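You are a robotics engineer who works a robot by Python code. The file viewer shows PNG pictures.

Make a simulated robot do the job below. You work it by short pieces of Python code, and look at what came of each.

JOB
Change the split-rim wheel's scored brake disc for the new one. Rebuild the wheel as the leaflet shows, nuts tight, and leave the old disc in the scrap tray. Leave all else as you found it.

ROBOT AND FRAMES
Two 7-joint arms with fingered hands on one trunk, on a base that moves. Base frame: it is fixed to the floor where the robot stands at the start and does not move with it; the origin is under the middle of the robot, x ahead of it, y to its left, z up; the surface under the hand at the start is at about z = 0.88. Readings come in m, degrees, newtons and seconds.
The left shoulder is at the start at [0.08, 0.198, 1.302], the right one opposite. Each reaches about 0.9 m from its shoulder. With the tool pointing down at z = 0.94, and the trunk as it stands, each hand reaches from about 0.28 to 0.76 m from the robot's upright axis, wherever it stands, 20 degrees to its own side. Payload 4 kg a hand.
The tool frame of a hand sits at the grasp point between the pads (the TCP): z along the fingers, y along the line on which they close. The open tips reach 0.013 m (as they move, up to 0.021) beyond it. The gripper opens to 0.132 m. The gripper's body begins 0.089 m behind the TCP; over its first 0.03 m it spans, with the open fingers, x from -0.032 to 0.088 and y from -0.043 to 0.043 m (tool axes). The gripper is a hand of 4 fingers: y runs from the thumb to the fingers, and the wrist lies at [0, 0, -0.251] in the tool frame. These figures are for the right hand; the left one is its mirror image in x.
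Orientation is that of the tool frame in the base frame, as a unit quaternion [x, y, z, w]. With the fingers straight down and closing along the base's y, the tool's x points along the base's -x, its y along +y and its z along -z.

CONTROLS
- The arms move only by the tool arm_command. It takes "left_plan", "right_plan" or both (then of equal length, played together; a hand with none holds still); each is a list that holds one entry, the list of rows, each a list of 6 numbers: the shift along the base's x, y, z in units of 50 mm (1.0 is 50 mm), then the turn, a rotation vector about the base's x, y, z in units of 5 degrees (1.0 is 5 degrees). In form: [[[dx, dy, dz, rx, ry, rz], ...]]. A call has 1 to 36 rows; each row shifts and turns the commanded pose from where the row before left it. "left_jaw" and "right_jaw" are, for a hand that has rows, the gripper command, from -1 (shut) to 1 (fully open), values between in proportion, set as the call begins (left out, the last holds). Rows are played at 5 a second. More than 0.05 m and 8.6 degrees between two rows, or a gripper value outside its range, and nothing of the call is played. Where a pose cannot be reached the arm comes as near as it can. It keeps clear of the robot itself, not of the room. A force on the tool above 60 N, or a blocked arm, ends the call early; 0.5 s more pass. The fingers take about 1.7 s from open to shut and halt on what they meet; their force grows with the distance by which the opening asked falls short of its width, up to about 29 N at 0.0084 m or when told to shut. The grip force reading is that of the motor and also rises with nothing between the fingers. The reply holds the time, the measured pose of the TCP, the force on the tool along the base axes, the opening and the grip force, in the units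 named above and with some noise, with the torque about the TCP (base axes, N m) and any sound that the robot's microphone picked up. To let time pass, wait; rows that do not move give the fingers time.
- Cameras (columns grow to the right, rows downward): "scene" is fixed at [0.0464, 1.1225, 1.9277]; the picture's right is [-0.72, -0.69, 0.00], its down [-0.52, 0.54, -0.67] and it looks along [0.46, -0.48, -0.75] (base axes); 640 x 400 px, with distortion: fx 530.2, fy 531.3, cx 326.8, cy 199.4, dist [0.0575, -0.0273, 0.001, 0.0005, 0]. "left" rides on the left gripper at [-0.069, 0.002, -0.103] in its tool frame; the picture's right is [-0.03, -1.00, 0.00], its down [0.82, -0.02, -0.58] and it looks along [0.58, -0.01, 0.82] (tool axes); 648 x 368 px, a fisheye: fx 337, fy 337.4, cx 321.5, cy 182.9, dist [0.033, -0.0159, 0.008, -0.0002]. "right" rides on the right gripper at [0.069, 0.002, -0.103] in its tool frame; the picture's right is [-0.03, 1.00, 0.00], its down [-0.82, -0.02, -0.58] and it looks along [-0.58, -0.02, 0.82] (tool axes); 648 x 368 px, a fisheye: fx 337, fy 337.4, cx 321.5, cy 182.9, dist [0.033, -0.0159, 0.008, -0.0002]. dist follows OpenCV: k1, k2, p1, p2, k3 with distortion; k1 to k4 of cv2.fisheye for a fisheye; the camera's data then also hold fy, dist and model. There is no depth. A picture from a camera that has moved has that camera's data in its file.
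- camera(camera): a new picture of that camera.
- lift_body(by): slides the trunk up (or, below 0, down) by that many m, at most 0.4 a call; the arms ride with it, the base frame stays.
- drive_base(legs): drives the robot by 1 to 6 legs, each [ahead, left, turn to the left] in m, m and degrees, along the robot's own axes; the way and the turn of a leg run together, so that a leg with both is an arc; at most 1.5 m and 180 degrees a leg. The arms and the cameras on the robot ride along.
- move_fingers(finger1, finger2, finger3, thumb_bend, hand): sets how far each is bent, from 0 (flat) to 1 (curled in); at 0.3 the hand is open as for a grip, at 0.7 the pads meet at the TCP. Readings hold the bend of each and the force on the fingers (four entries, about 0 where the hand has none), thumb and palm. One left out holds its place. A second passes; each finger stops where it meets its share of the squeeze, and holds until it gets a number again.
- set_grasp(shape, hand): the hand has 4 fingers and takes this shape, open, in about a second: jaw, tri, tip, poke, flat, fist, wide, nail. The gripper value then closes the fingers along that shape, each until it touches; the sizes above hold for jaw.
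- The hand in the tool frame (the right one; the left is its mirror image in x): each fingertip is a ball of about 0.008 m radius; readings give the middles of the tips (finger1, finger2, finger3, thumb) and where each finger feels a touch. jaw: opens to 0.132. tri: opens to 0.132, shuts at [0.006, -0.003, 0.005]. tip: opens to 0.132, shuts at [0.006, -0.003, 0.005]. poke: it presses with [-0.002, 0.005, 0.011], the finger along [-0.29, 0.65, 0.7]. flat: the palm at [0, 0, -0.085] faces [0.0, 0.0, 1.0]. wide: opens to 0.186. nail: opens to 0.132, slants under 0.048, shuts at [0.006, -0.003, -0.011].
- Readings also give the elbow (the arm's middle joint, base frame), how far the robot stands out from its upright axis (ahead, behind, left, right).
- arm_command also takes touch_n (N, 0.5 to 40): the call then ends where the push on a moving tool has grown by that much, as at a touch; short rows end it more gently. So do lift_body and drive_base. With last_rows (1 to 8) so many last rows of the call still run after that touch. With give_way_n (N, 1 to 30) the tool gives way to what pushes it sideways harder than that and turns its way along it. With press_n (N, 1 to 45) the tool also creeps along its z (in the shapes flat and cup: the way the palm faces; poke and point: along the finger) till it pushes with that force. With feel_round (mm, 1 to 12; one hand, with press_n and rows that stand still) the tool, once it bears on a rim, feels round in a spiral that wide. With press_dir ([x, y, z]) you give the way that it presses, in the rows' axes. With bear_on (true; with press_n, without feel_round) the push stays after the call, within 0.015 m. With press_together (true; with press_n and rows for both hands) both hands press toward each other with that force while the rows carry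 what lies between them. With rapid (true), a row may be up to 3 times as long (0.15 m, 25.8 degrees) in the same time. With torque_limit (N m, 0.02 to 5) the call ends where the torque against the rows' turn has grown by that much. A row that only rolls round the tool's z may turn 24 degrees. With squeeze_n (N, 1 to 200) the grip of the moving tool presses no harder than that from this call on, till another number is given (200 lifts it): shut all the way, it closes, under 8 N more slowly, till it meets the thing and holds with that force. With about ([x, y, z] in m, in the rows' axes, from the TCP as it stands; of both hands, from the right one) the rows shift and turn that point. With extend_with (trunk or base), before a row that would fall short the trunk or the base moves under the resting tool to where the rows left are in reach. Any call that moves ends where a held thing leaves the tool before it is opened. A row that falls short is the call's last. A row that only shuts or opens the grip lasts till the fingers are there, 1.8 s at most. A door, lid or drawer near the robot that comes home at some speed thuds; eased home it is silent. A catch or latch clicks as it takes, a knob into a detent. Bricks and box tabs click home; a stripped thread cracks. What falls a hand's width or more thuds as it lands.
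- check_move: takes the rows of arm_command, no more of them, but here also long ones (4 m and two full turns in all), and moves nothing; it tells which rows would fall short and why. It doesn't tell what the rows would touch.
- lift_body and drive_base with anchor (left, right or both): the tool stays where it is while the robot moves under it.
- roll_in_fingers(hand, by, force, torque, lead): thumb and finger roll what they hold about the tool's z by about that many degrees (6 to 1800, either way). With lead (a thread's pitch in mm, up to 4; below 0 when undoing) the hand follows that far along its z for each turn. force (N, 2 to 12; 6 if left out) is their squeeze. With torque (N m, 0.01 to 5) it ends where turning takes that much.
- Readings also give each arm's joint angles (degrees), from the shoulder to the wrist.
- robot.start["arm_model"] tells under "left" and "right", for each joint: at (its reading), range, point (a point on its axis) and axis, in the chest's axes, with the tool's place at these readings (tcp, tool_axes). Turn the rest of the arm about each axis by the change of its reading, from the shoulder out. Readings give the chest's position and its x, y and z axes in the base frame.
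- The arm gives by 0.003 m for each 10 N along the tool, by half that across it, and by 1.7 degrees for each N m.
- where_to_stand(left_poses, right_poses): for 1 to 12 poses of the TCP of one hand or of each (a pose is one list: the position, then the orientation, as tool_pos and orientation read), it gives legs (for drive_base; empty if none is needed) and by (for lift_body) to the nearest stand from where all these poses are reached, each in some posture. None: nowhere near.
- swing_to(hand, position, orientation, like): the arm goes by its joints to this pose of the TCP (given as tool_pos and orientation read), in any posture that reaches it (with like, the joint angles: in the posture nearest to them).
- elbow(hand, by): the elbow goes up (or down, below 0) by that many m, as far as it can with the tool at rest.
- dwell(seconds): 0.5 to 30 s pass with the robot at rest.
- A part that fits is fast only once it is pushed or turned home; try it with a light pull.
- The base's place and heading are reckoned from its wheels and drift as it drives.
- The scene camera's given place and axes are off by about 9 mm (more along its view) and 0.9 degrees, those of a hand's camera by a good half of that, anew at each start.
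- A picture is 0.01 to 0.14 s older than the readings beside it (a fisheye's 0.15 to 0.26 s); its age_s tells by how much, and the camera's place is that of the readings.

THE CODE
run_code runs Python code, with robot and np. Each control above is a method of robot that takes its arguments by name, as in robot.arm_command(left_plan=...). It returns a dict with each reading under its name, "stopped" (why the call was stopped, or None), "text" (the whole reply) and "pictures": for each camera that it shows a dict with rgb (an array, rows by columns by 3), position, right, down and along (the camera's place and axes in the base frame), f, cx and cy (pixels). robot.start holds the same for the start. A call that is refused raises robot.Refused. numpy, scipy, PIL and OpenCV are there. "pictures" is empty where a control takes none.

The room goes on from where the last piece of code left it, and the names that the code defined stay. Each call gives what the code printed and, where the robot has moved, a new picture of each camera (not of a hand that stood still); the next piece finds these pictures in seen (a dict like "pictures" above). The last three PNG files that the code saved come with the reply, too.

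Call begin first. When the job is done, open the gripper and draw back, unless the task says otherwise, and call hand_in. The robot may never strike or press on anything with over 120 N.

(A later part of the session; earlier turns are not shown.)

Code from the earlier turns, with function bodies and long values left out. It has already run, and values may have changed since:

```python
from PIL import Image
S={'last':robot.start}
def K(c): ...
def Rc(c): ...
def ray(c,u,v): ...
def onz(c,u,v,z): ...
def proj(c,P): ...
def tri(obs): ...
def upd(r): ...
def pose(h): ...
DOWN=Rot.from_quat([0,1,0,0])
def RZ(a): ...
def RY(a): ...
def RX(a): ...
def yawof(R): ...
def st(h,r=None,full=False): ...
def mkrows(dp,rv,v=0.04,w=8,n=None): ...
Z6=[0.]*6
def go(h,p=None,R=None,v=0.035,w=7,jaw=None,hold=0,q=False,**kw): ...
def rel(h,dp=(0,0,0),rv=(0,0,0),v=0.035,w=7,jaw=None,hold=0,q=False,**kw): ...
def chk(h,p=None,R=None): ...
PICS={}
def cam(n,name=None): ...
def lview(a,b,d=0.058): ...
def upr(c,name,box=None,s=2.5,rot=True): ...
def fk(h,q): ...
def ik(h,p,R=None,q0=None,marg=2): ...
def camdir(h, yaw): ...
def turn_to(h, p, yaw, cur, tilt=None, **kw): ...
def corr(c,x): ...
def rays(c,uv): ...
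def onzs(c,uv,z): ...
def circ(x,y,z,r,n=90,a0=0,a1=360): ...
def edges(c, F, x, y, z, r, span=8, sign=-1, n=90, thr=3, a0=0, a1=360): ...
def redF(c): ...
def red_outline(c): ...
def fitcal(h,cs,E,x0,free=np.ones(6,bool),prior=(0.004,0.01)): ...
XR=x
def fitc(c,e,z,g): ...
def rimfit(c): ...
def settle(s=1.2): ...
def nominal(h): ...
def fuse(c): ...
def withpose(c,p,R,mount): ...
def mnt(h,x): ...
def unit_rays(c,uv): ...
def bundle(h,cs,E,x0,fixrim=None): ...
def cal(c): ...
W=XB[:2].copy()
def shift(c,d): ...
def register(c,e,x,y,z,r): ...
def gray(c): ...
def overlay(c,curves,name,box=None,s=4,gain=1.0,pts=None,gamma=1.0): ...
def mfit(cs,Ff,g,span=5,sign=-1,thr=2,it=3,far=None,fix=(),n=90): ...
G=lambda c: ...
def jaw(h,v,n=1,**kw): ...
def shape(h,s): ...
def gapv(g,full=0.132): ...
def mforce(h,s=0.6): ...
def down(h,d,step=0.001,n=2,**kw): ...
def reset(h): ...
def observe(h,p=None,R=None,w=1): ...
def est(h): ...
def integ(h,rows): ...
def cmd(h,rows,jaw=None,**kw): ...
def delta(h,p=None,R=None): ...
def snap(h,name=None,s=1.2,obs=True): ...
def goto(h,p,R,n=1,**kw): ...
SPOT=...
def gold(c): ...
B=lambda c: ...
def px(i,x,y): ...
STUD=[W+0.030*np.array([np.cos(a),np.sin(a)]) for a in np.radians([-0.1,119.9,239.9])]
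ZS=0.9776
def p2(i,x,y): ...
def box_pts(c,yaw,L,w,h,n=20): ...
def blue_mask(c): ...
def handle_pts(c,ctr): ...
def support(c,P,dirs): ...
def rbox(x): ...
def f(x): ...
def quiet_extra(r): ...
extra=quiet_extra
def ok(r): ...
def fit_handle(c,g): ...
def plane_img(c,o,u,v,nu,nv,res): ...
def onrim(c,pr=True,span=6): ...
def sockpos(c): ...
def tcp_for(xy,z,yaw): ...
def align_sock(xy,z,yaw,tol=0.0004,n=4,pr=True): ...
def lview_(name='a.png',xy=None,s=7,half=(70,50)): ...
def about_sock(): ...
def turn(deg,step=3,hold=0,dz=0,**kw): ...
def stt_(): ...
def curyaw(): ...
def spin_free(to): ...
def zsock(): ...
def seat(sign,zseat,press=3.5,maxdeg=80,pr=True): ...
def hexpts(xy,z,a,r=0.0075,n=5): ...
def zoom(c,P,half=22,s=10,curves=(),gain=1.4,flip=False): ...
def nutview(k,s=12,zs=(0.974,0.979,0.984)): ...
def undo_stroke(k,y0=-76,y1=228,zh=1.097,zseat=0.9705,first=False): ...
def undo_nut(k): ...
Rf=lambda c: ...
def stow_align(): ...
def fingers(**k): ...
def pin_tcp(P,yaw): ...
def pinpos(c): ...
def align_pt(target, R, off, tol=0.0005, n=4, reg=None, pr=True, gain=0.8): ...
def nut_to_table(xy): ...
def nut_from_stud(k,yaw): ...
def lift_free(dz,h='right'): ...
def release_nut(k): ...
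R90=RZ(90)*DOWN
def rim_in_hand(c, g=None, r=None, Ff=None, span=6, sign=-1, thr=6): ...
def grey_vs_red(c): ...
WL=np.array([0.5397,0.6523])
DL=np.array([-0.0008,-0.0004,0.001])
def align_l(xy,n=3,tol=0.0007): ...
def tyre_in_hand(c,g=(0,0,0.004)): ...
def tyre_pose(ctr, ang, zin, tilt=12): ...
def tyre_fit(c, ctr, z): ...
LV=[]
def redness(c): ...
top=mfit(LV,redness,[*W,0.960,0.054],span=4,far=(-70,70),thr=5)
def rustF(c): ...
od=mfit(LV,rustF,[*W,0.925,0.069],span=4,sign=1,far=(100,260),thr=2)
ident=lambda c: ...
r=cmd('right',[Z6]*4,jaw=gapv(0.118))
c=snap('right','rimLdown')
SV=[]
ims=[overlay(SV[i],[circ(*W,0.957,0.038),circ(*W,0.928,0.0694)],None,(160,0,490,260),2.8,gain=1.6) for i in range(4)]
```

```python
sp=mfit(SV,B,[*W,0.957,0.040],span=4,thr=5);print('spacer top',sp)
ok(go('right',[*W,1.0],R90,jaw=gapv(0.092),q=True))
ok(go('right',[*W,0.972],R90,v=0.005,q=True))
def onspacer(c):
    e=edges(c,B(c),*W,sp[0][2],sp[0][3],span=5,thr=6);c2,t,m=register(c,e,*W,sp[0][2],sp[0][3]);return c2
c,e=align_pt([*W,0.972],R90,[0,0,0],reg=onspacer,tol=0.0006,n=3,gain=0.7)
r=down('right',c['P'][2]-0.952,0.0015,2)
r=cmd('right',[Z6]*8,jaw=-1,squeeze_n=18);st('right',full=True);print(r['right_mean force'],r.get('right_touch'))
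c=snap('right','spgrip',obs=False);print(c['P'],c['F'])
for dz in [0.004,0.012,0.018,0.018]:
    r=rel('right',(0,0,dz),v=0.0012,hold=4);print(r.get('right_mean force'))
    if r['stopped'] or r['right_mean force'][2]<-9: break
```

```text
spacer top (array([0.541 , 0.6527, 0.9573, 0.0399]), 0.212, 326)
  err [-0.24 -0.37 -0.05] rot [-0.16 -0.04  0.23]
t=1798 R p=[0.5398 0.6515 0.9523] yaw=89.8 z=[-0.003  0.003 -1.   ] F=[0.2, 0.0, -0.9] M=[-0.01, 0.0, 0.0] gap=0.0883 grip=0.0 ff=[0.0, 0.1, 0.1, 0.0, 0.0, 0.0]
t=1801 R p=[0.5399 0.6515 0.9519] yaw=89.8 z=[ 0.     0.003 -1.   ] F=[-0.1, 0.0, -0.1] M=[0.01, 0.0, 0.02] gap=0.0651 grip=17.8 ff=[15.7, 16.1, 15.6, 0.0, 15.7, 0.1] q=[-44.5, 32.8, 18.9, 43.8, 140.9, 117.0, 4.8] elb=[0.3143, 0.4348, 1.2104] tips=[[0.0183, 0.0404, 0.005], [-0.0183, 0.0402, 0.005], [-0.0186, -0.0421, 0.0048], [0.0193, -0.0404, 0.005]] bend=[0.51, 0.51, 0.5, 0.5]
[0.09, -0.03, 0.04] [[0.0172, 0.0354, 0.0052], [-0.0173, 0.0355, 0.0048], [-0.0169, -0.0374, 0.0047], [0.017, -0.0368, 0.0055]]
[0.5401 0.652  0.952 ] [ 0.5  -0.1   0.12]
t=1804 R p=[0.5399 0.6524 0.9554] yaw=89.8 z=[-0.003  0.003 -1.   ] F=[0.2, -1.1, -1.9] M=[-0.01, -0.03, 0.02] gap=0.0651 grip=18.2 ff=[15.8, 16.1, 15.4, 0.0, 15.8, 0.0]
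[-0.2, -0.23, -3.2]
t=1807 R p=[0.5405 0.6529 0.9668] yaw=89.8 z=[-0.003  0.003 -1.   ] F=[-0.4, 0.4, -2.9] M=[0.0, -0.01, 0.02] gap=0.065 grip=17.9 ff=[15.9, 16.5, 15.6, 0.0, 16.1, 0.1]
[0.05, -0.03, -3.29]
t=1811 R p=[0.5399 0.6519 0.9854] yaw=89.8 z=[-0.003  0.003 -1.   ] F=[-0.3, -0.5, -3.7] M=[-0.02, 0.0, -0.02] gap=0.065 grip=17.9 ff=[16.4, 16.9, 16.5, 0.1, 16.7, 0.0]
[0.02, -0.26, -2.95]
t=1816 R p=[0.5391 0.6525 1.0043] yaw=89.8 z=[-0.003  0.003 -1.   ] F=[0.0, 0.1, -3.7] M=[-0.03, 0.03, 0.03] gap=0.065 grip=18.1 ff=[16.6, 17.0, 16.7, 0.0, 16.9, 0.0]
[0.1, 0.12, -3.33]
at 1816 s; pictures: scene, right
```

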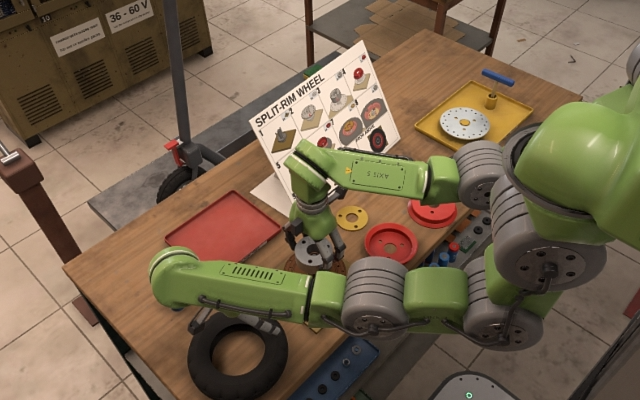

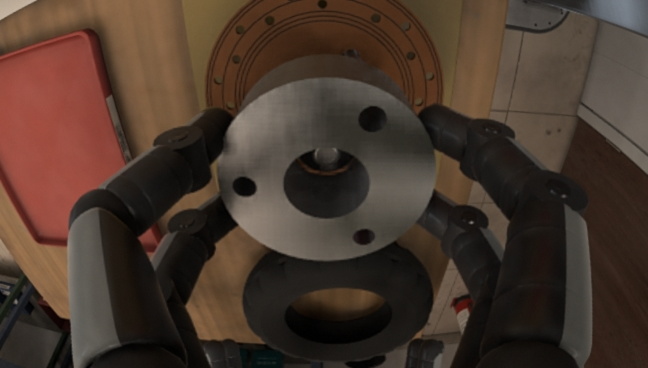

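```python
SPOT['spacer']=np.array([0.61,0.335])
ok(rel('right',(0,0,0.024),v=0.004,q=True));c=snap('right','spheld',s=0.8)
ok(go('right',[0.58,0.45,1.025],RZ(45)*DOWN,v=0.015,w=4,q=True))
ok(go('right',[*SPOT['spacer'],0.97],DOWN,v=0.012,w=4,q=True))
ok(go('right',[*SPOT['spacer'],0.918],DOWN,v=0.006,q=True))
r=down('right',0.022,0.0007,4)
c=snap('right',obs=False);print(c['P'],c['F']);SP_REL=c['P']
if c['P'][2]>0.910: raise RuntimeError('high')
r=cmd('right',[Z6]*4,jaw=gapv(0.09));lift_free(0.03);ok(rel('right',(0,0,0.02),q=True));c=snap('right','spdown')
ok(rel('right',(0,0,0.08),jaw=1,q=True))
DV=[]
for yaw,off,z in [(0,0.02,1.02),(90,0.02,1.02),(90,0.06,1.01),(0,0.06,1.01)]:
    d=camdir('right',yaw);ok(go('right',[*(W+d*off),z],RZ(yaw)*DOWN,q=True));DV.append(snap('right'))
ok(go('right',[0.53,0.30,1.03],DOWN,q=True))
ND=np.array([0.597,-0.013]);NDV=[]
for yaw,off,z in [(0,0.015,0.98),(0,0.05,0.97),(-60,0.015,0.98),(-90,0.04,0.97),(0,0.015,0.96)]:
    d=camdir('right',yaw)
    ok(go('right',[*(ND+d*off),z+0.03 if not NDV else z],RZ(yaw)*DOWN,q=True));NDV.append(snap('right'))
ims=[overlay(c,[],None,(160,0,490,260),2.8,gain=1.2) for c in (DV[0],DV[2],NDV[1],NDV[4])]
Image.fromarray(np.vstack([np.hstack(ims[:2]),np.hstack(ims[2:])])).save('a.png')
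```

```text
> stopped in row 23 (right hand): the force on the tool changed by as much as was asked; the commanded pose now lies on the row's line, as far along as the tool got
t=1832 R p=[0.6092 0.3337 0.9044] yaw=0.2 z=[ 0.002 -0.002 -1.   ] F=[0.5, -0.1, -1.7] M=[0.05, -0.03, 0.0] gap=0.0645 grip=18.1 ff=[17.6, 17.4, 17.4, 0.1, 18.3, 0.0] STOP=stopped in row 23 (right hand): the force on the tool changed by as much as was asked; the commanded pose now lies on the row's line, as far along as the tool got
[0.6092 0.3332 0.905 ] [ 0.21  0.36 -1.54]
at 1880 s; pictures: scene, right, a.png
```

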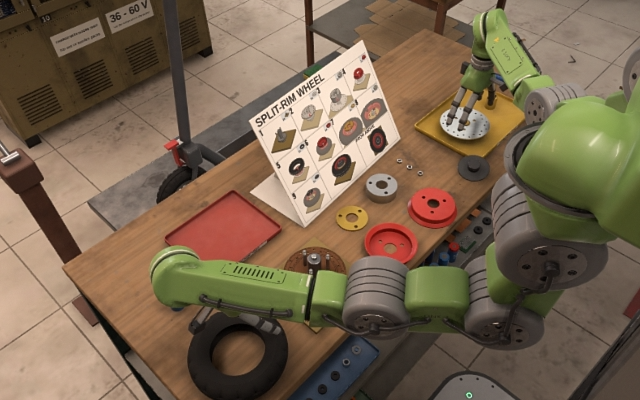

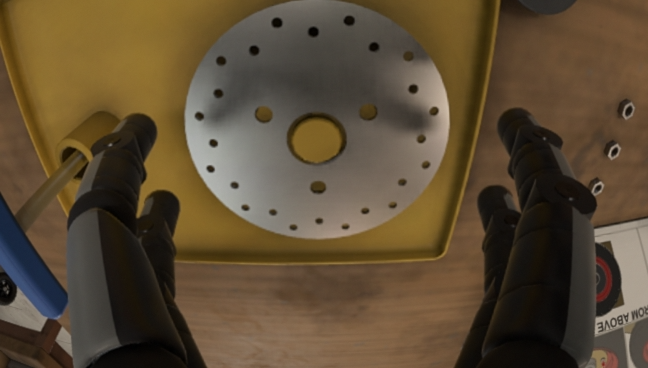

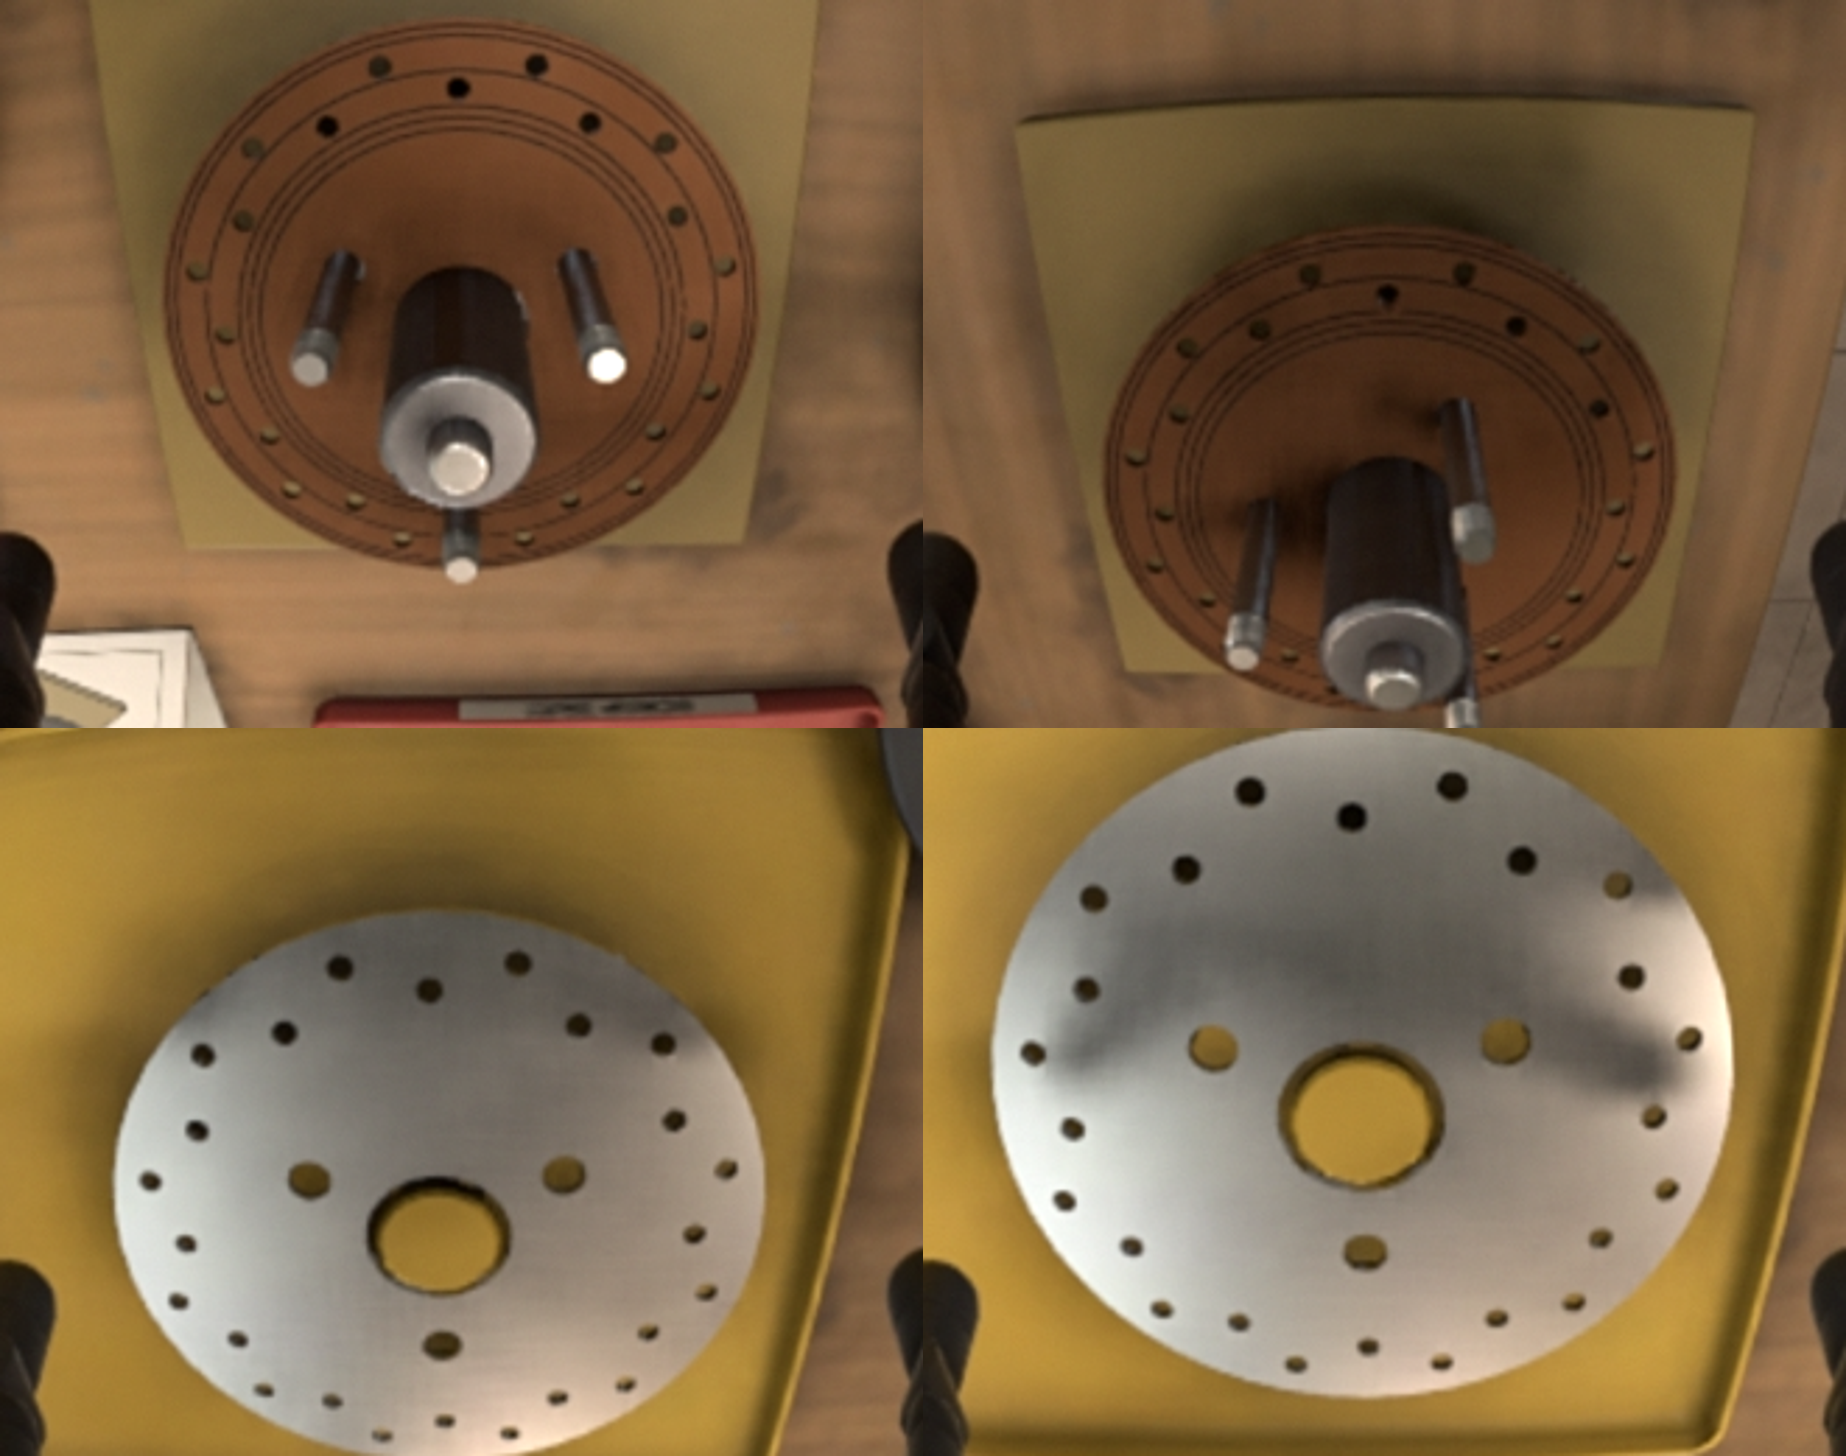

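```python
od=mfit(DV,rustF,[*W,0.927,0.0695],span=4,sign=1,far=(-90,90),thr=2);print('old disc',od)
def steel(c): a=c['rgb'].astype(float);return a[...,2]*3/(a.sum(2)+30)*100
nd=mfit(NDV,steel,[*ND,0.903,0.07],span=8,far=(-110,110),thr=4);print('new disc',nd)
cw=corr(PICS['w1'],XR[4:])
for u,v in [(279,228),(451,223),(289,312),(427,308)]: print(onz(cw,u,v,0.893))
ok(rel('right',(0,0,0.07),q=True));ok(go('right',[0.53,0.12,1.05],DOWN,q=True))
R180=RZ(180)*DOWN
for x in (0.775,0.79):
    print(robot.where_to_stand(left_poses=[[x,0.715,0.897,*map(float,R180.as_quat())],[x,0.715,0.93,*map(float,R180.as_quat())]])['text'])
```

```text
old disc (array([0.5406, 0.6531, 0.9256, 0.07  ]), 0.268, 350)
new disc (array([ 0.5921, -0.0195,  0.908 ,  0.0704]), 0.343, 450)
[0.708  0.5982 0.893 ]
[0.703  0.8131 0.893 ]
[0.8926 0.5968 0.893 ]
[0.8906 0.8212 0.893 ]
legs: [[0.0, 0.15, 0.0], [0.0, 0.0, -60.0]]
by: -0.2
legs: [[0.0, 0.15, 0.0], [0.0, 0.0, -60.0]]
by: -0.2
at 1882 s; pictures: scene, right
```

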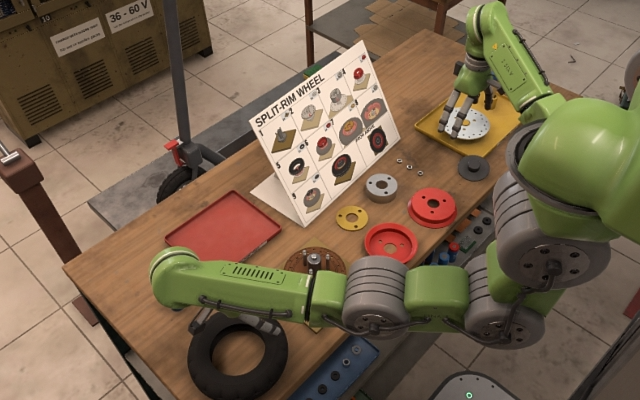

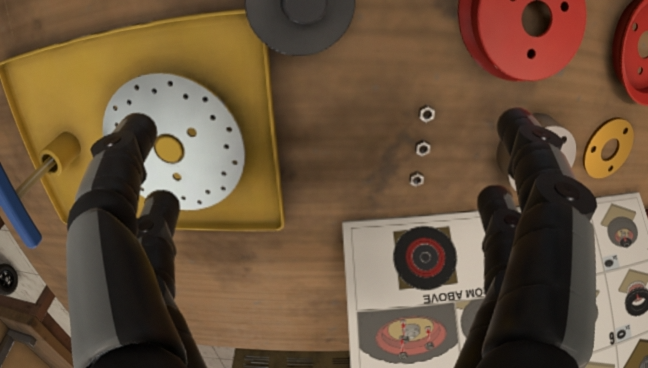

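```python
for lean in (4,7,10,14):
    R=RY(-lean)*R180
    print(lean,robot.where_to_stand(left_poses=[[0.792,0.707,0.90,*map(float,R.as_quat())],[0.792,0.707,0.925,*map(float,R.as_quat())]])['text'].replace('\n',' | '))
for lean in (7,10):
    print(lean);chk('left',[0.792,0.707,0.90],RY(-lean)*R180)
```

```text
4 legs: [[0.0, 0.15, 0.0], [0.0, 0.0, -60.0]] | by: -0.2
7 legs: [[0.0, 0.075, 0.0], [0.0, 0.0, -60.0]] | by: -0.2
10 legs: [[0.0, 0.075, 0.0], [0.0, 0.0, -30.0]] | by: -0.3
14 legs: [[0.0, 0.0, -30.0]] | by: -0.2
7
left hand would fall short: row 10, 11 (row 10: joint 5 at its end (1 is at the shoulder); short by 0.005 m and 1.0 degrees; the last pose is in reach with the trunk moved by -0.1 m; with extend_with the robot looks for a place from which the rows are in reach)
left fingertips at the last pose, as now bent (base frame): [[0.775, 0.633, 0.894], [0.811, 0.633, 0.898], [0.812, 0.781, 0.897], [0.776, 0.781, 0.893]]
10
left hand would fall short: row 11 (row 11: joint 5 at its end (1 is at the shoulder); short by 0.022 m and 7.0 degrees; the last pose is in reach with the trunk moved by -0.05 m; with extend_with the robot looks for a place from which the rows are in reach)
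left fingertips at the last pose, as now bent (base frame): [[0.776, 0.633, 0.893], [0.811, 0.633, 0.899], [0.812, 0.781, 0.898], [0.776, 0.781, 0.892]]
at 1882 s; pictures: scene
```

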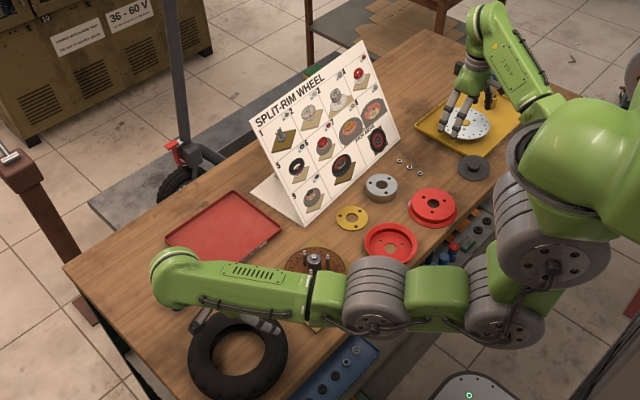

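```python
for lean in (0,3,5):
    print(lean,end=' ');chk('left',[0.792,0.707,0.897],RY(-lean)*R180)
ok(go('right',[0.56,0.12,1.09],DOWN,q=True))
ok(go('left',[0.545,0.80,1.05],R90,q=True))
ok(go('left',[0.545,0.70,1.04],RZ(135)*DOWN,q=True))
ok(go('left',[*WL,1.02],R180,q=True));st('left',full=True)
shape('left','wide');r=cmd('left',[Z6]*3,jaw=gapv(0.152,0.186));st('left',full=True)
ok(go('left',[*WL,0.95],R180,v=0.008,q=True))
c=align_l(WL)
t=c['P']+c['R'].apply(c['tips']);print(t-[*WL,0])
overlay(c,[circ(*WL,0.9266,0.07),t],'a.png',(60,0,600,330),2.4,gain=1.3);
```

```text
0 left hand would fall short: row 10, 11, 12 (row 10: joint 5 at its end (1 is at the shoulder); short by 0.007 m and 2.0 degrees; no clear posture reaches the last pose from here; it does with the base 0.1 m ahead and 0.0 to the left and the trunk moved by -0.15; with extend_with the robot looks for a place from which the rows are in reach)
left fingertips at the last pose, as now bent (base frame): [[0.774, 0.634, 0.893], [0.81, 0.634, 0.893], [0.811, 0.782, 0.892], [0.775, 0.782, 0.892]]
3 left hand would fall short: row 10, 11 (row 10: joint 5 at its end (1 is at the shoulder); short by 0.02 m and 6.0 degrees; the last pose is in reach with the trunk moved by -0.2 m; with extend_with the robot looks for a place from which the rows are in reach)
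left fingertips at the last pose, as now bent (base frame): [[0.775, 0.633, 0.892], [0.811, 0.633, 0.893], [0.811, 0.781, 0.893], [0.775, 0.781, 0.891]]
5 left hand would fall short: row 10, 11 (row 10: joint 5 at its end (1 is at the shoulder); short by 0.013 m and 4.0 degrees; the last pose is in reach with the trunk moved by -0.15 m; with extend_with the robot looks for a place from which the rows are in reach)
left fingertips at the last pose, as now bent (base frame): [[0.775, 0.633, 0.892], [0.811, 0.633, 0.894], [0.811, 0.781, 0.893], [0.776, 0.781, 0.89]]
t=1889 L p=[0.5383 0.6528 1.0206] yaw=179.9 z=[ 0.002 -0.01  -1.   ] F=[-0.3, 0.0, 0.3] M=[-0.01, 0.01, -0.01] gap=0.1319 grip=0.1 ff=[0.0, 0.1, 0.0, 0.0, 0.1, 0.1] q=[-0.4, -14.8, 60.1, 69.5, 116.5, 152.6, 27.1] elb=[0.2439, 0.6596, 1.1789] tips=[[-0.018, 0.0744, 0.0054], [0.0175, 0.0739, 0.0062], [0.018, -0.0748, 0.0059], [-0.0176, -0.074, 0.0059]] bend=[0.3, 0.3, 0.3, 0.3]
t=1892 L p=[0.5406 0.6522 1.021 ] yaw=179.8 z=[-0.   -0.01 -1.  ] F=[0.6, 0.3, 0.3] M=[-0.03, 0.01, 0.01] gap=0.1521 grip=0.0 ff=[0.0, 0.0, 0.0, 0.0, 0.0, 0.0] q=[-0.2, -14.6, 60.2, 69.2, 116.4, 152.7, 26.8] elb=[0.2442, 0.6623, 1.1789] tips=[[-0.0185, 0.0844, -0.0006], [0.0182, 0.0836, -0.0001], [0.0178, -0.0843, -0.0008], [-0.0179, -0.0843, -0.0009]] bend=[0.21, 0.21, 0.21, 0.18]
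  err [-0.22 -0.95] 0.9538 [-0.0056 -0.0058 -1.    ]
  err [ 1.46 -1.23] 0.9508 [-0.0034 -0.0064 -1.    ]
  err [-0.76  0.18] 0.9503 [-0.0048 -0.0062 -1.    ]
[[-0.0181 -0.0845  0.9515]
 [ 0.0186 -0.0838  0.9508]
 [ 0.0189  0.0841  0.9504]
 [-0.0168  0.0842  0.9507]]
at 1900 s; pictures: scene, right, left, a.png
```

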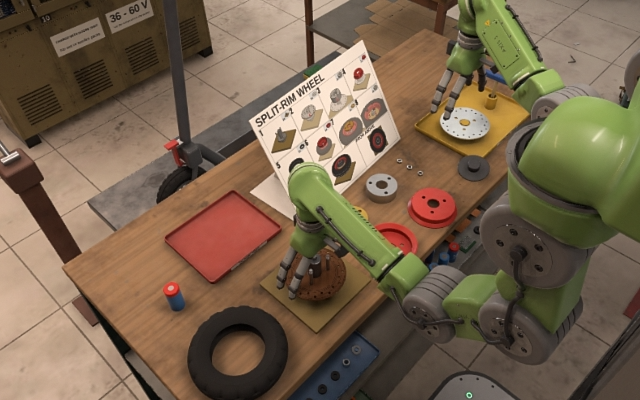

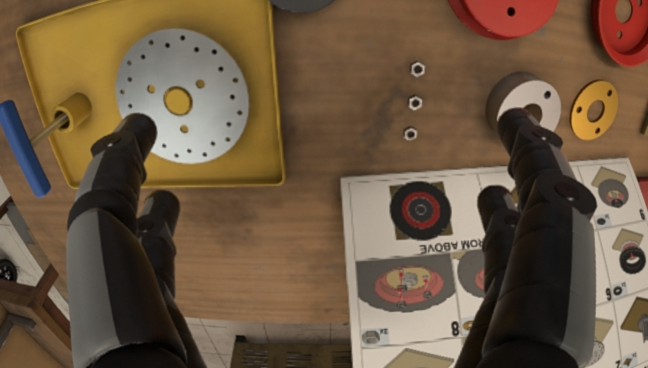

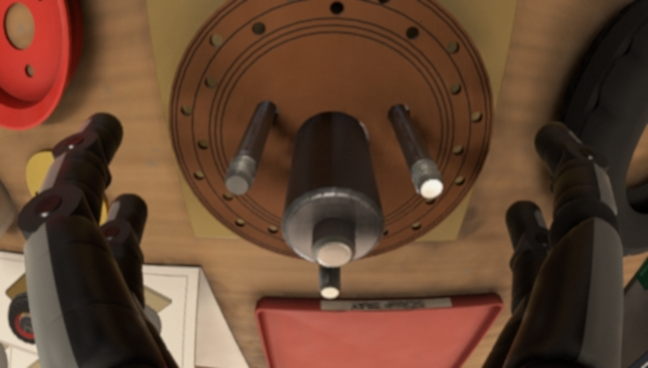

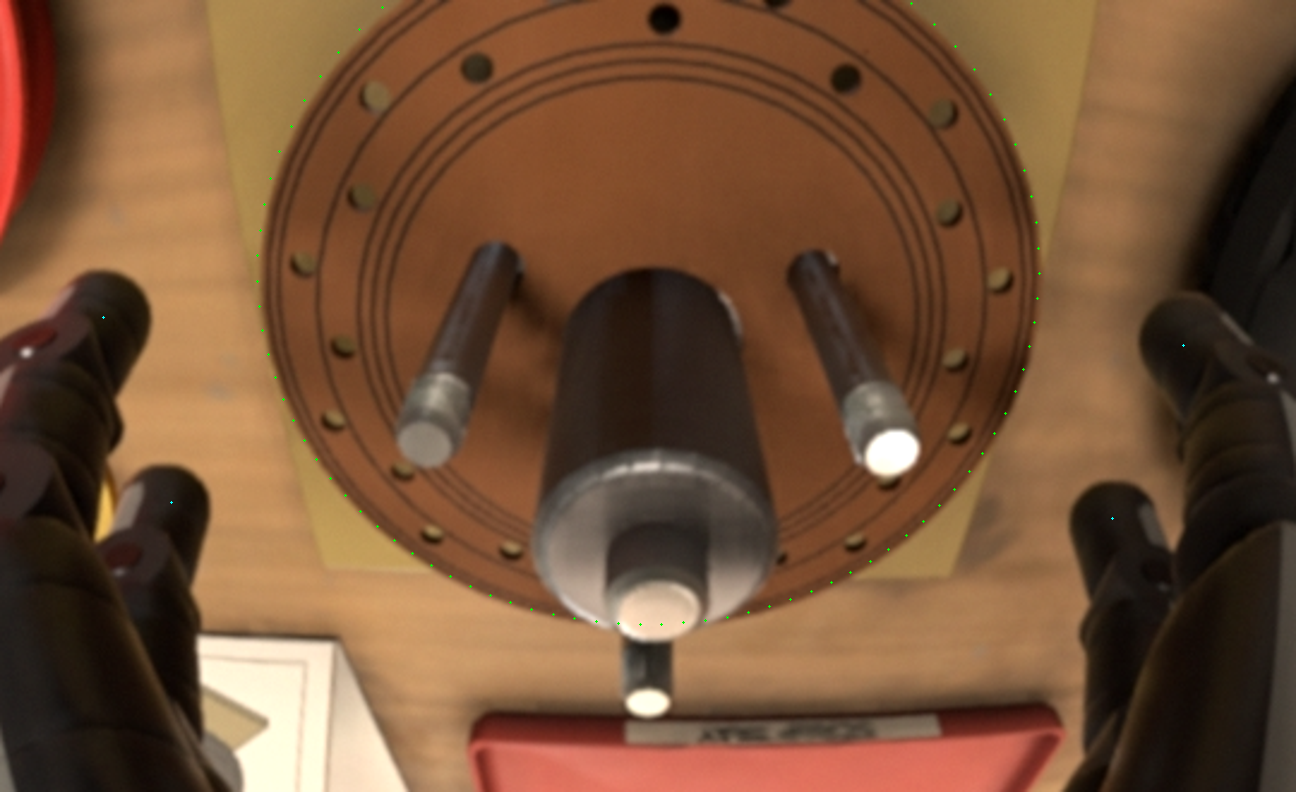

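```python
r=down('left',c['P'][2]-0.927,0.0015,2)
r=cmd('left',[Z6]*8,jaw=-1,squeeze_n=18);st('left',full=True);print(r['left_mean force'],r.get('left_touch'))
c=snap('left','oldgrip',obs=False);print(c['P'],c['F'])
for dz in [0.004,0.012,0.022,0.022]:
    r=rel('left',(0,0,dz),v=0.0012,hold=4);print(r.get('left_mean force'),r.get('left_touch'))
    if r['stopped'] or r['left_mean force'][2]<-9: break
```

```text
t=1903 L p=[0.5402 0.6523 0.9279] yaw=179.8 z=[-0.004 -0.006 -1.   ] F=[0.9, 0.7, 0.4] M=[-0.01, 0.01, 0.01] gap=0.1521 grip=0.1 ff=[0.1, 0.1, 0.1, 0.1, 0.0, 0.1]
t=1906 L p=[0.5418 0.6528 0.9291] yaw=179.8 z=[-0.004 -0.006 -1.   ] F=[0.9, 0.4, 2.5] M=[0.07, 0.02, -0.03] gap=0.1291 grip=17.8 ff=[16.2, 15.9, 17.0, 0.0, 15.6, 0.0] q=[-0.5, -7.9, 38.5, 73.9, 132.1, 131.8, 42.8] elb=[0.2365, 0.6591, 1.1411] tips=[[-0.0182, 0.0722, 0.0045], [0.0179, 0.072, 0.0059], [0.0185, -0.0743, 0.0048], [-0.0192, -0.0742, 0.0051]] bend=[0.31, 0.31, 0.3, 0.31]
[0.63, 0.35, 1.6] [[-0.0179, 0.0667, 0.003], [0.0169, 0.0673, 0.0021], [0.0174, -0.0691, 0.0029], [-0.0179, -0.0691, 0.0023]]
[0.5413 0.6524 0.9293] [1.49 0.32 2.56]
t=1908 L p=[0.5412 0.6519 0.9298] yaw=180.0 z=[-0.004 -0.006 -1.   ] F=[0.3, -0.6, -3.8] M=[-0.02, -0.02, -0.04] gap=0.1292 grip=18.0 ff=[16.8, 16.2, 17.7, 0.1, 15.3, 0.0]
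[0.8, -0.2, -2.81] [[-0.018, 0.0669, 0.0036], [0.0169, 0.0658, 0.0044], [0.0167, -0.0695, 0.0026], [-0.0171, -0.0685, 0.0027]]
t=1911 L p=[0.5422 0.6517 0.9404] yaw=180.0 z=[-0.004 -0.006 -1.   ] F=[2.3, -0.9, -4.2] M=[-0.02, 0.0, 0.05] gap=0.1297 grip=18.0 ff=[17.0, 16.9, 17.9, 0.0, 14.4, 0.0]
[2.3, -0.74, -3.98] [[-0.018, 0.0669, 0.0044], [0.0172, 0.0658, 0.0041], [0.0169, -0.0693, 0.0041], [-0.0179, -0.0687, 0.0047]]
t=1916 L p=[0.5422 0.6518 0.9638] yaw=180.0 z=[-0.004 -0.006 -1.   ] F=[3.7, -1.3, -3.8] M=[0.01, -0.03, 0.07] gap=0.1298 grip=17.5 ff=[17.9, 16.5, 18.0, 0.0, 14.2, 0.1]
[3.51, -1.15, -3.57] [[-0.0175, 0.0666, 0.0052], [0.0177, 0.0664, 0.0039], [0.0171, -0.0693, 0.0038], [-0.0183, -0.069, 0.0053]]
   > stopped in row 10 (left hand): the held thing left the tool; the commanded pose is now the measured one
t=1918 L p=[0.5419 0.6379 0.9753] yaw=180.0 z=[-0.006 -0.026 -1.   ] F=[2.5, -19.4, -1.5] M=[-0.07, -0.01, 0.12] gap=0.0923 grip=17.9 ff=[9.5, 10.2, 0.0, 0.0, 0.6, 0.0] STOP=stopped in row 10 (left hand): the held thing left the tool; the commanded pose is now the measured one
None [[-0.0183, 0.0508, 0.0087], [0.0163, 0.0514, 0.0095], None, [-0.0173, -0.0439, 0.0061]]
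at 1919 s; pictures: scene, right, left
```

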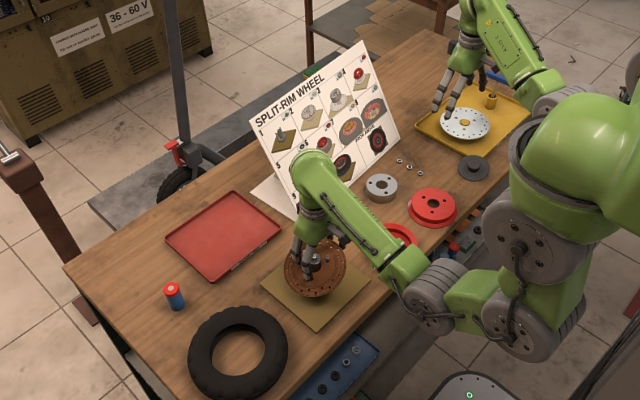

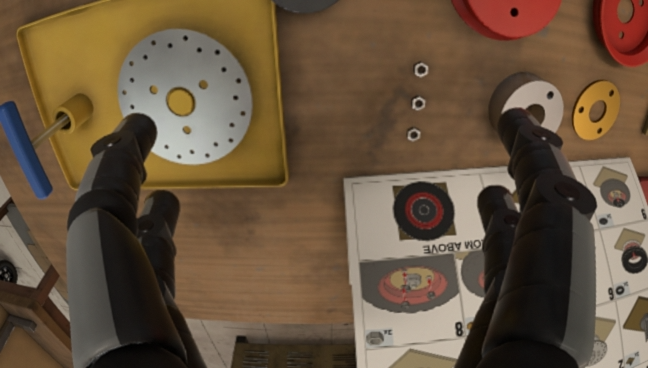

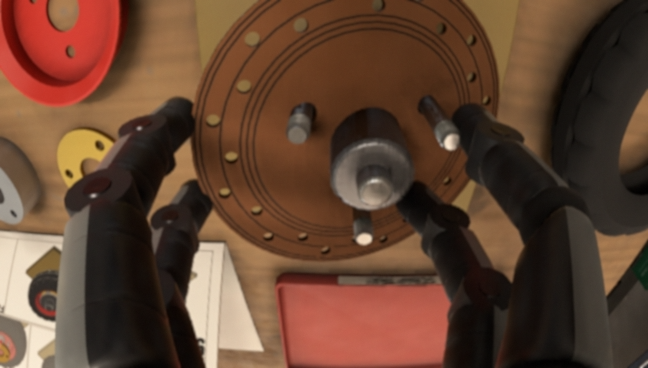

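```python
for g in [0.105,0.12,0.135,0.155]:
    r=cmd('left',[Z6]*3,jaw=gapv(g,0.186));st('left')
reset('left');settle(1);observe('left')
ok(go('left',[*WL,1.01],R180,v=0.005,touch_n=4))
c=snap('left');overlay(c,[circ(*WL,0.9266,0.07),circ(*WL,0.9786,0.0139,30)]+[circ(*(s_+DL[:2]),ZS+0.001,0.003,12) for s_ in STUD],'a.png',(130,0,520,300),3,gain=1.3);
```

```text
t=1924 L p=[0.5413 0.6399 0.9814] yaw=-179.9 z=[-0.006 -0.02  -1.   ] F=[-0.2, -1.0, 0.8] M=[0.0, -0.01, 0.02] gap=0.1088 grip=0.1 ff=[0.0, 0.0, 0.0, 0.0, 0.0, 0.1]
t=1926 L p=[0.5416 0.6411 0.9785] yaw=-179.9 z=[-0.006 -0.018 -1.   ] F=[-0.4, -0.4, -0.4] M=[0.04, 0.0, 0.0] gap=0.1191 grip=0.0 ff=[0.1, 0.1, 0.0, 0.0, 0.0, 0.0]
t=1927 L p=[0.5416 0.641  0.9789] yaw=-179.9 z=[-0.006 -0.018 -1.   ] F=[-0.3, -0.5, 0.1] M=[-0.01, -0.06, 0.0] gap=0.1345 grip=0.0 ff=[0.0, 0.1, 0.1, 0.1, 0.0, 0.1]
t=1928 L p=[0.5417 0.641  0.9789] yaw=-179.9 z=[-0.006 -0.018 -1.   ] F=[0.5, 0.5, -0.3] M=[0.0, -0.01, 0.0] gap=0.1527 grip=0.0 ff=[0.0, 0.1, 0.0, 0.1, 0.0, 0.1]
t=1931 L p=[0.5396 0.6561 1.009 ] yaw=-179.9 z=[ 0.    -0.002 -1.   ] F=[0.2, -0.1, 0.6] M=[0.0, 0.04, -0.03] gap=0.1527 grip=0.1 ff=[0.1, 0.1, 0.0, 0.0, 0.0, 0.0]
at 1932 s; pictures: scene, right, left, a.png
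```

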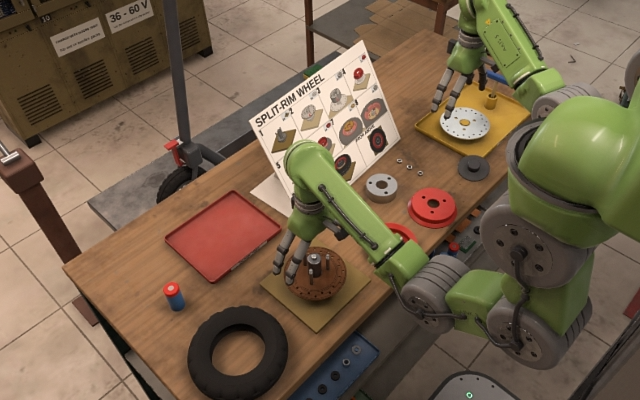

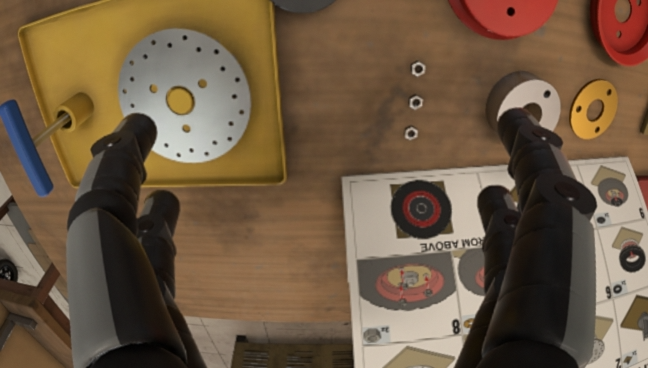

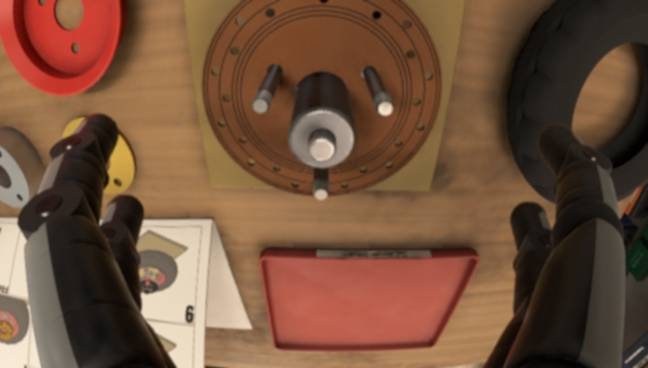

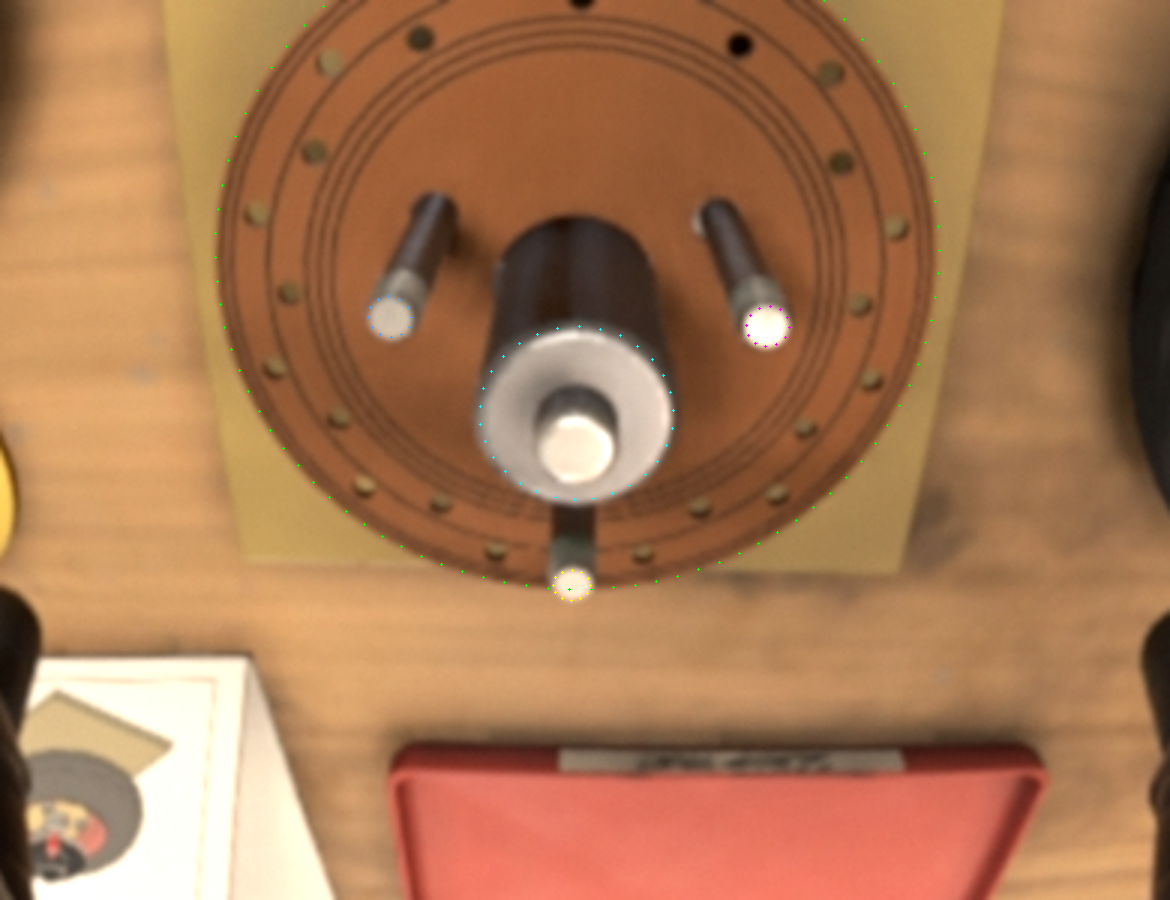

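```python
def guided(h,dz,step=0.006,v=0.0012,w0=0.0,fmax=6,k=0.0002,pr=True):
    # move along the studs in steps, shifting toward the side force; stop where the axial force leaves the weight
    n=int(np.ceil(abs(dz)/step));F=mforce(h,0.5)
    for i in range(n):
        lat=np.where(np.abs(F[:2])>0.7,F[:2]*k,0)
        r=rel(h,(*lat,dz/n),v=v,hold=3,q=True)
        if r['stopped']: st(h);return False
        F=np.array(r[h+'_mean force']);tz=[t[2] if t else None for t in (r.get(h+'_touch') or [])]
        if pr: print('  z',r[h+'_tool_pos'],'F',F,'M',r[h+'_moment'],tz)
        if abs(F[2]-w0)>fmax: return False
    return True
ok(go('left',[*(WL+[0.0008,0]),0.95],R180,v=0.006,q=True))
c=align_l(WL+[0.0008,0])
r=down('left',c['P'][2]-0.9185,0.0015,2)
r=cmd('left',[Z6]*8,jaw=-1,squeeze_n=200);st('left',full=True);print(r['left_mean force'],r.get('left_touch'))
print(guided('left',0.066,w0=-3.3))
```

```text
err [ 0.49 -2.18] 0.9497 [ 0.0019  0.0036 -1.    ]
  err [ 0.95 -0.61] 0.9495 [ 0.0015  0.0038 -1.    ]
  err [ 0.6  -0.96] 0.9499 [ 0.0015  0.0038 -1.    ]
t=1944 L p=[0.5403 0.652  0.9185] yaw=179.5 z=[ 0.002  0.004 -1.   ] F=[0.1, -0.8, -0.1] M=[-0.04, 0.05, 0.0] gap=0.1527 grip=0.1 ff=[0.1, 0.0, 0.0, 0.1, 0.0, 0.0]
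t=1948 L p=[0.5425 0.6519 0.9192] yaw=179.5 z=[ 0.002  0.008 -1.   ] F=[3.5, -0.5, 1.9] M=[0.05, 0.07, 0.0] gap=0.1275 grip=28.7 ff=[32.9, 32.8, 32.4, 0.1, 33.0, 0.0] q=[-0.7, -7.0, 35.8, 75.3, 132.1, 130.8, 43.3] elb=[0.235, 0.6562, 1.1324] tips=[[-0.0178, 0.0729, 0.0046], [0.0186, 0.0716, 0.0051], [0.0181, -0.0715, 0.0056], [-0.0187, -0.0735, 0.0046]] bend=[0.31, 0.31, 0.32, 0.32]
[2.14, -0.13, 1.13] [[-0.0181, 0.0685, -0.0068], [0.0171, 0.0668, -0.0071], [0.0162, -0.0666, -0.0058], [-0.0186, -0.0673, -0.0064]]
  z [0.5423, 0.653, 0.9216] F [ 4.09 -0.65 -4.41] M [0.01, 0.02, -0.03] [-0.0065, -0.0073, -0.0063, -0.0069]
  z [0.5421, 0.6529, 0.9293] F [ 3.1   0.1  -4.49] M [0.02, 0.03, -0.01] [-0.0079, -0.0059, -0.0064, -0.0062]
  z [0.5427, 0.6531, 0.9341] F [ 2.36  0.6  -3.88] M [0.03, 0.03, 0.03] [-0.0068, -0.0067, -0.0061, -0.0062]
  z [0.544, 0.6525, 0.9422] F [ 0.25  0.31 -3.  ] M [0.01, -0.04, -0.02] [-0.0072, -0.007, -0.0056, -0.0057]
  z [0.5438, 0.6528, 0.9489] F [ 0.03  0.15 -3.13] M [0.02, -0.02, 0.03] [-0.0069, -0.0069, -0.0051, -0.0059]
  z [0.5434, 0.6521, 0.9553] F [ 0.07  0.16 -2.92] M [0.01, 0.02, -0.01] [-0.0078, -0.0067, -0.0055, -0.0055]
  z [0.5435, 0.6519, 0.9609] F [ 1.06  0.64 -3.25] M [0.0, 0.04, -0.02] [-0.0078, -0.0073, -0.0054, -0.0046]
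  z [0.5441, 0.6528, 0.9674] F [ 0.27  0.44 -3.13] M [0.01, -0.01, -0.01] [-0.0058, -0.0072, -0.0053, -0.0053]
  z [0.5427, 0.6533, 0.9735] F [ 0.34  0.33 -3.07] M [0.02, -0.04, -0.05] [-0.0055, -0.0072, -0.0047, -0.0054]
  z [0.5425, 0.6522, 0.9783] F [ 0.15 -0.12 -3.24] M [0.01, -0.02, 0.0] [-0.0063, -0.0075, -0.0049, -0.0044]
  z [0.543, 0.6517, 0.9856] F [-0.03  0.17 -3.08] M [0.02, 0.0, -0.01] [-0.0059, -0.0072, -0.0049, -0.0053]
True
at 1972 s; pictures: scene, left
```

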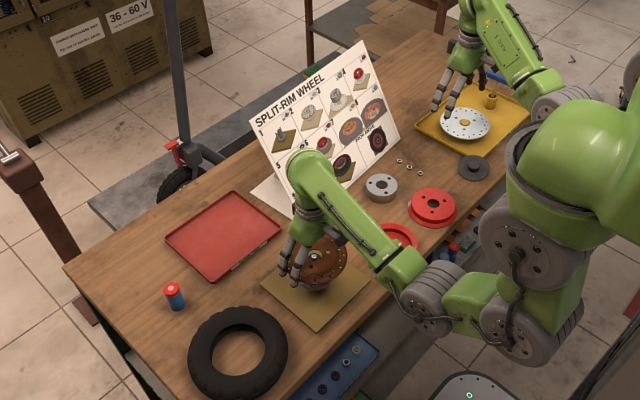

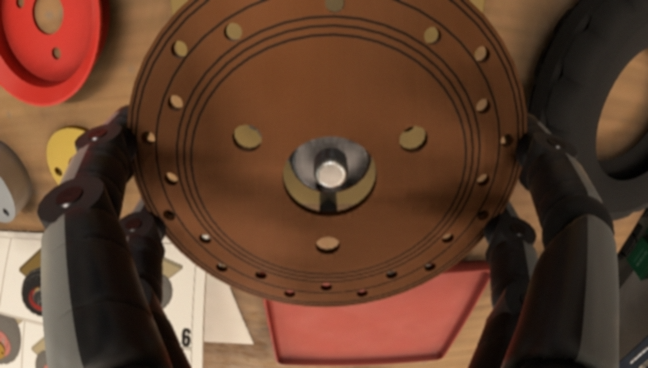

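```python
ok(rel('left',(0,0,0.02),v=0.005,q=True))
ok(go('left',[0.70,0.708,1.0],R180,v=0.015,q=True));ok(go('left',[0.70,0.708,0.96],R180,v=0.015,q=True))
ok(go('right',[0.56,0.16,1.10],DOWN,q=True))
r=upd(robot.lift_body(by=-0.14,anchor='left'));extra(r);reset('left');reset('right');st('left');st('right');print(r.get('left_touch'),r['chest position'])
RS=RY(-5.5)*R180
r=chk('left',[0.795,0.708,0.925],RS)
```

```text
> right hand out of reach, approached as far as the arm can: row 1
t=1983 L p=[0.6996 0.708  0.9602] yaw=-179.9 z=[ 0.002  0.002 -1.   ] F=[0.3, -0.4, -2.4] M=[-0.03, -0.05, -0.01] gap=0.1261 grip=28.9 ff=[32.4, 31.1, 25.2, 0.0, 38.9, 0.0]
t=1983 R p=[0.5564 0.1604 1.0153] yaw=-0.1 z=[-0.002  0.002 -1.   ] F=[-0.3, -0.6, 0.0] M=[0.0, 0.01, -0.01] gap=0.1313 grip=0.2 ff=[0.1, 0.1, 0.0, 0.0, 0.1, 0.0]
[[-0.018, 0.0694, -0.006], [0.0167, 0.0677, -0.0065], [0.0175, -0.0654, -0.0048], [-0.0181, -0.0681, -0.0054]] [0.0637, 0.464, 1.3593]
left hand would fall short: row 3 (row 3: the arm is stretched; short by 0.009 m and 0.0 degrees; the last pose is in reach with the trunk moved by -0.05 m; with extend_with the robot looks for a place from which the rows are in reach)
left fingertips at the last pose, as now bent (base frame): [[0.777, 0.634, 0.919], [0.813, 0.637, 0.922], [0.813, 0.778, 0.922], [0.777, 0.781, 0.918]]
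at 1983 s; pictures: scene, right, left
```

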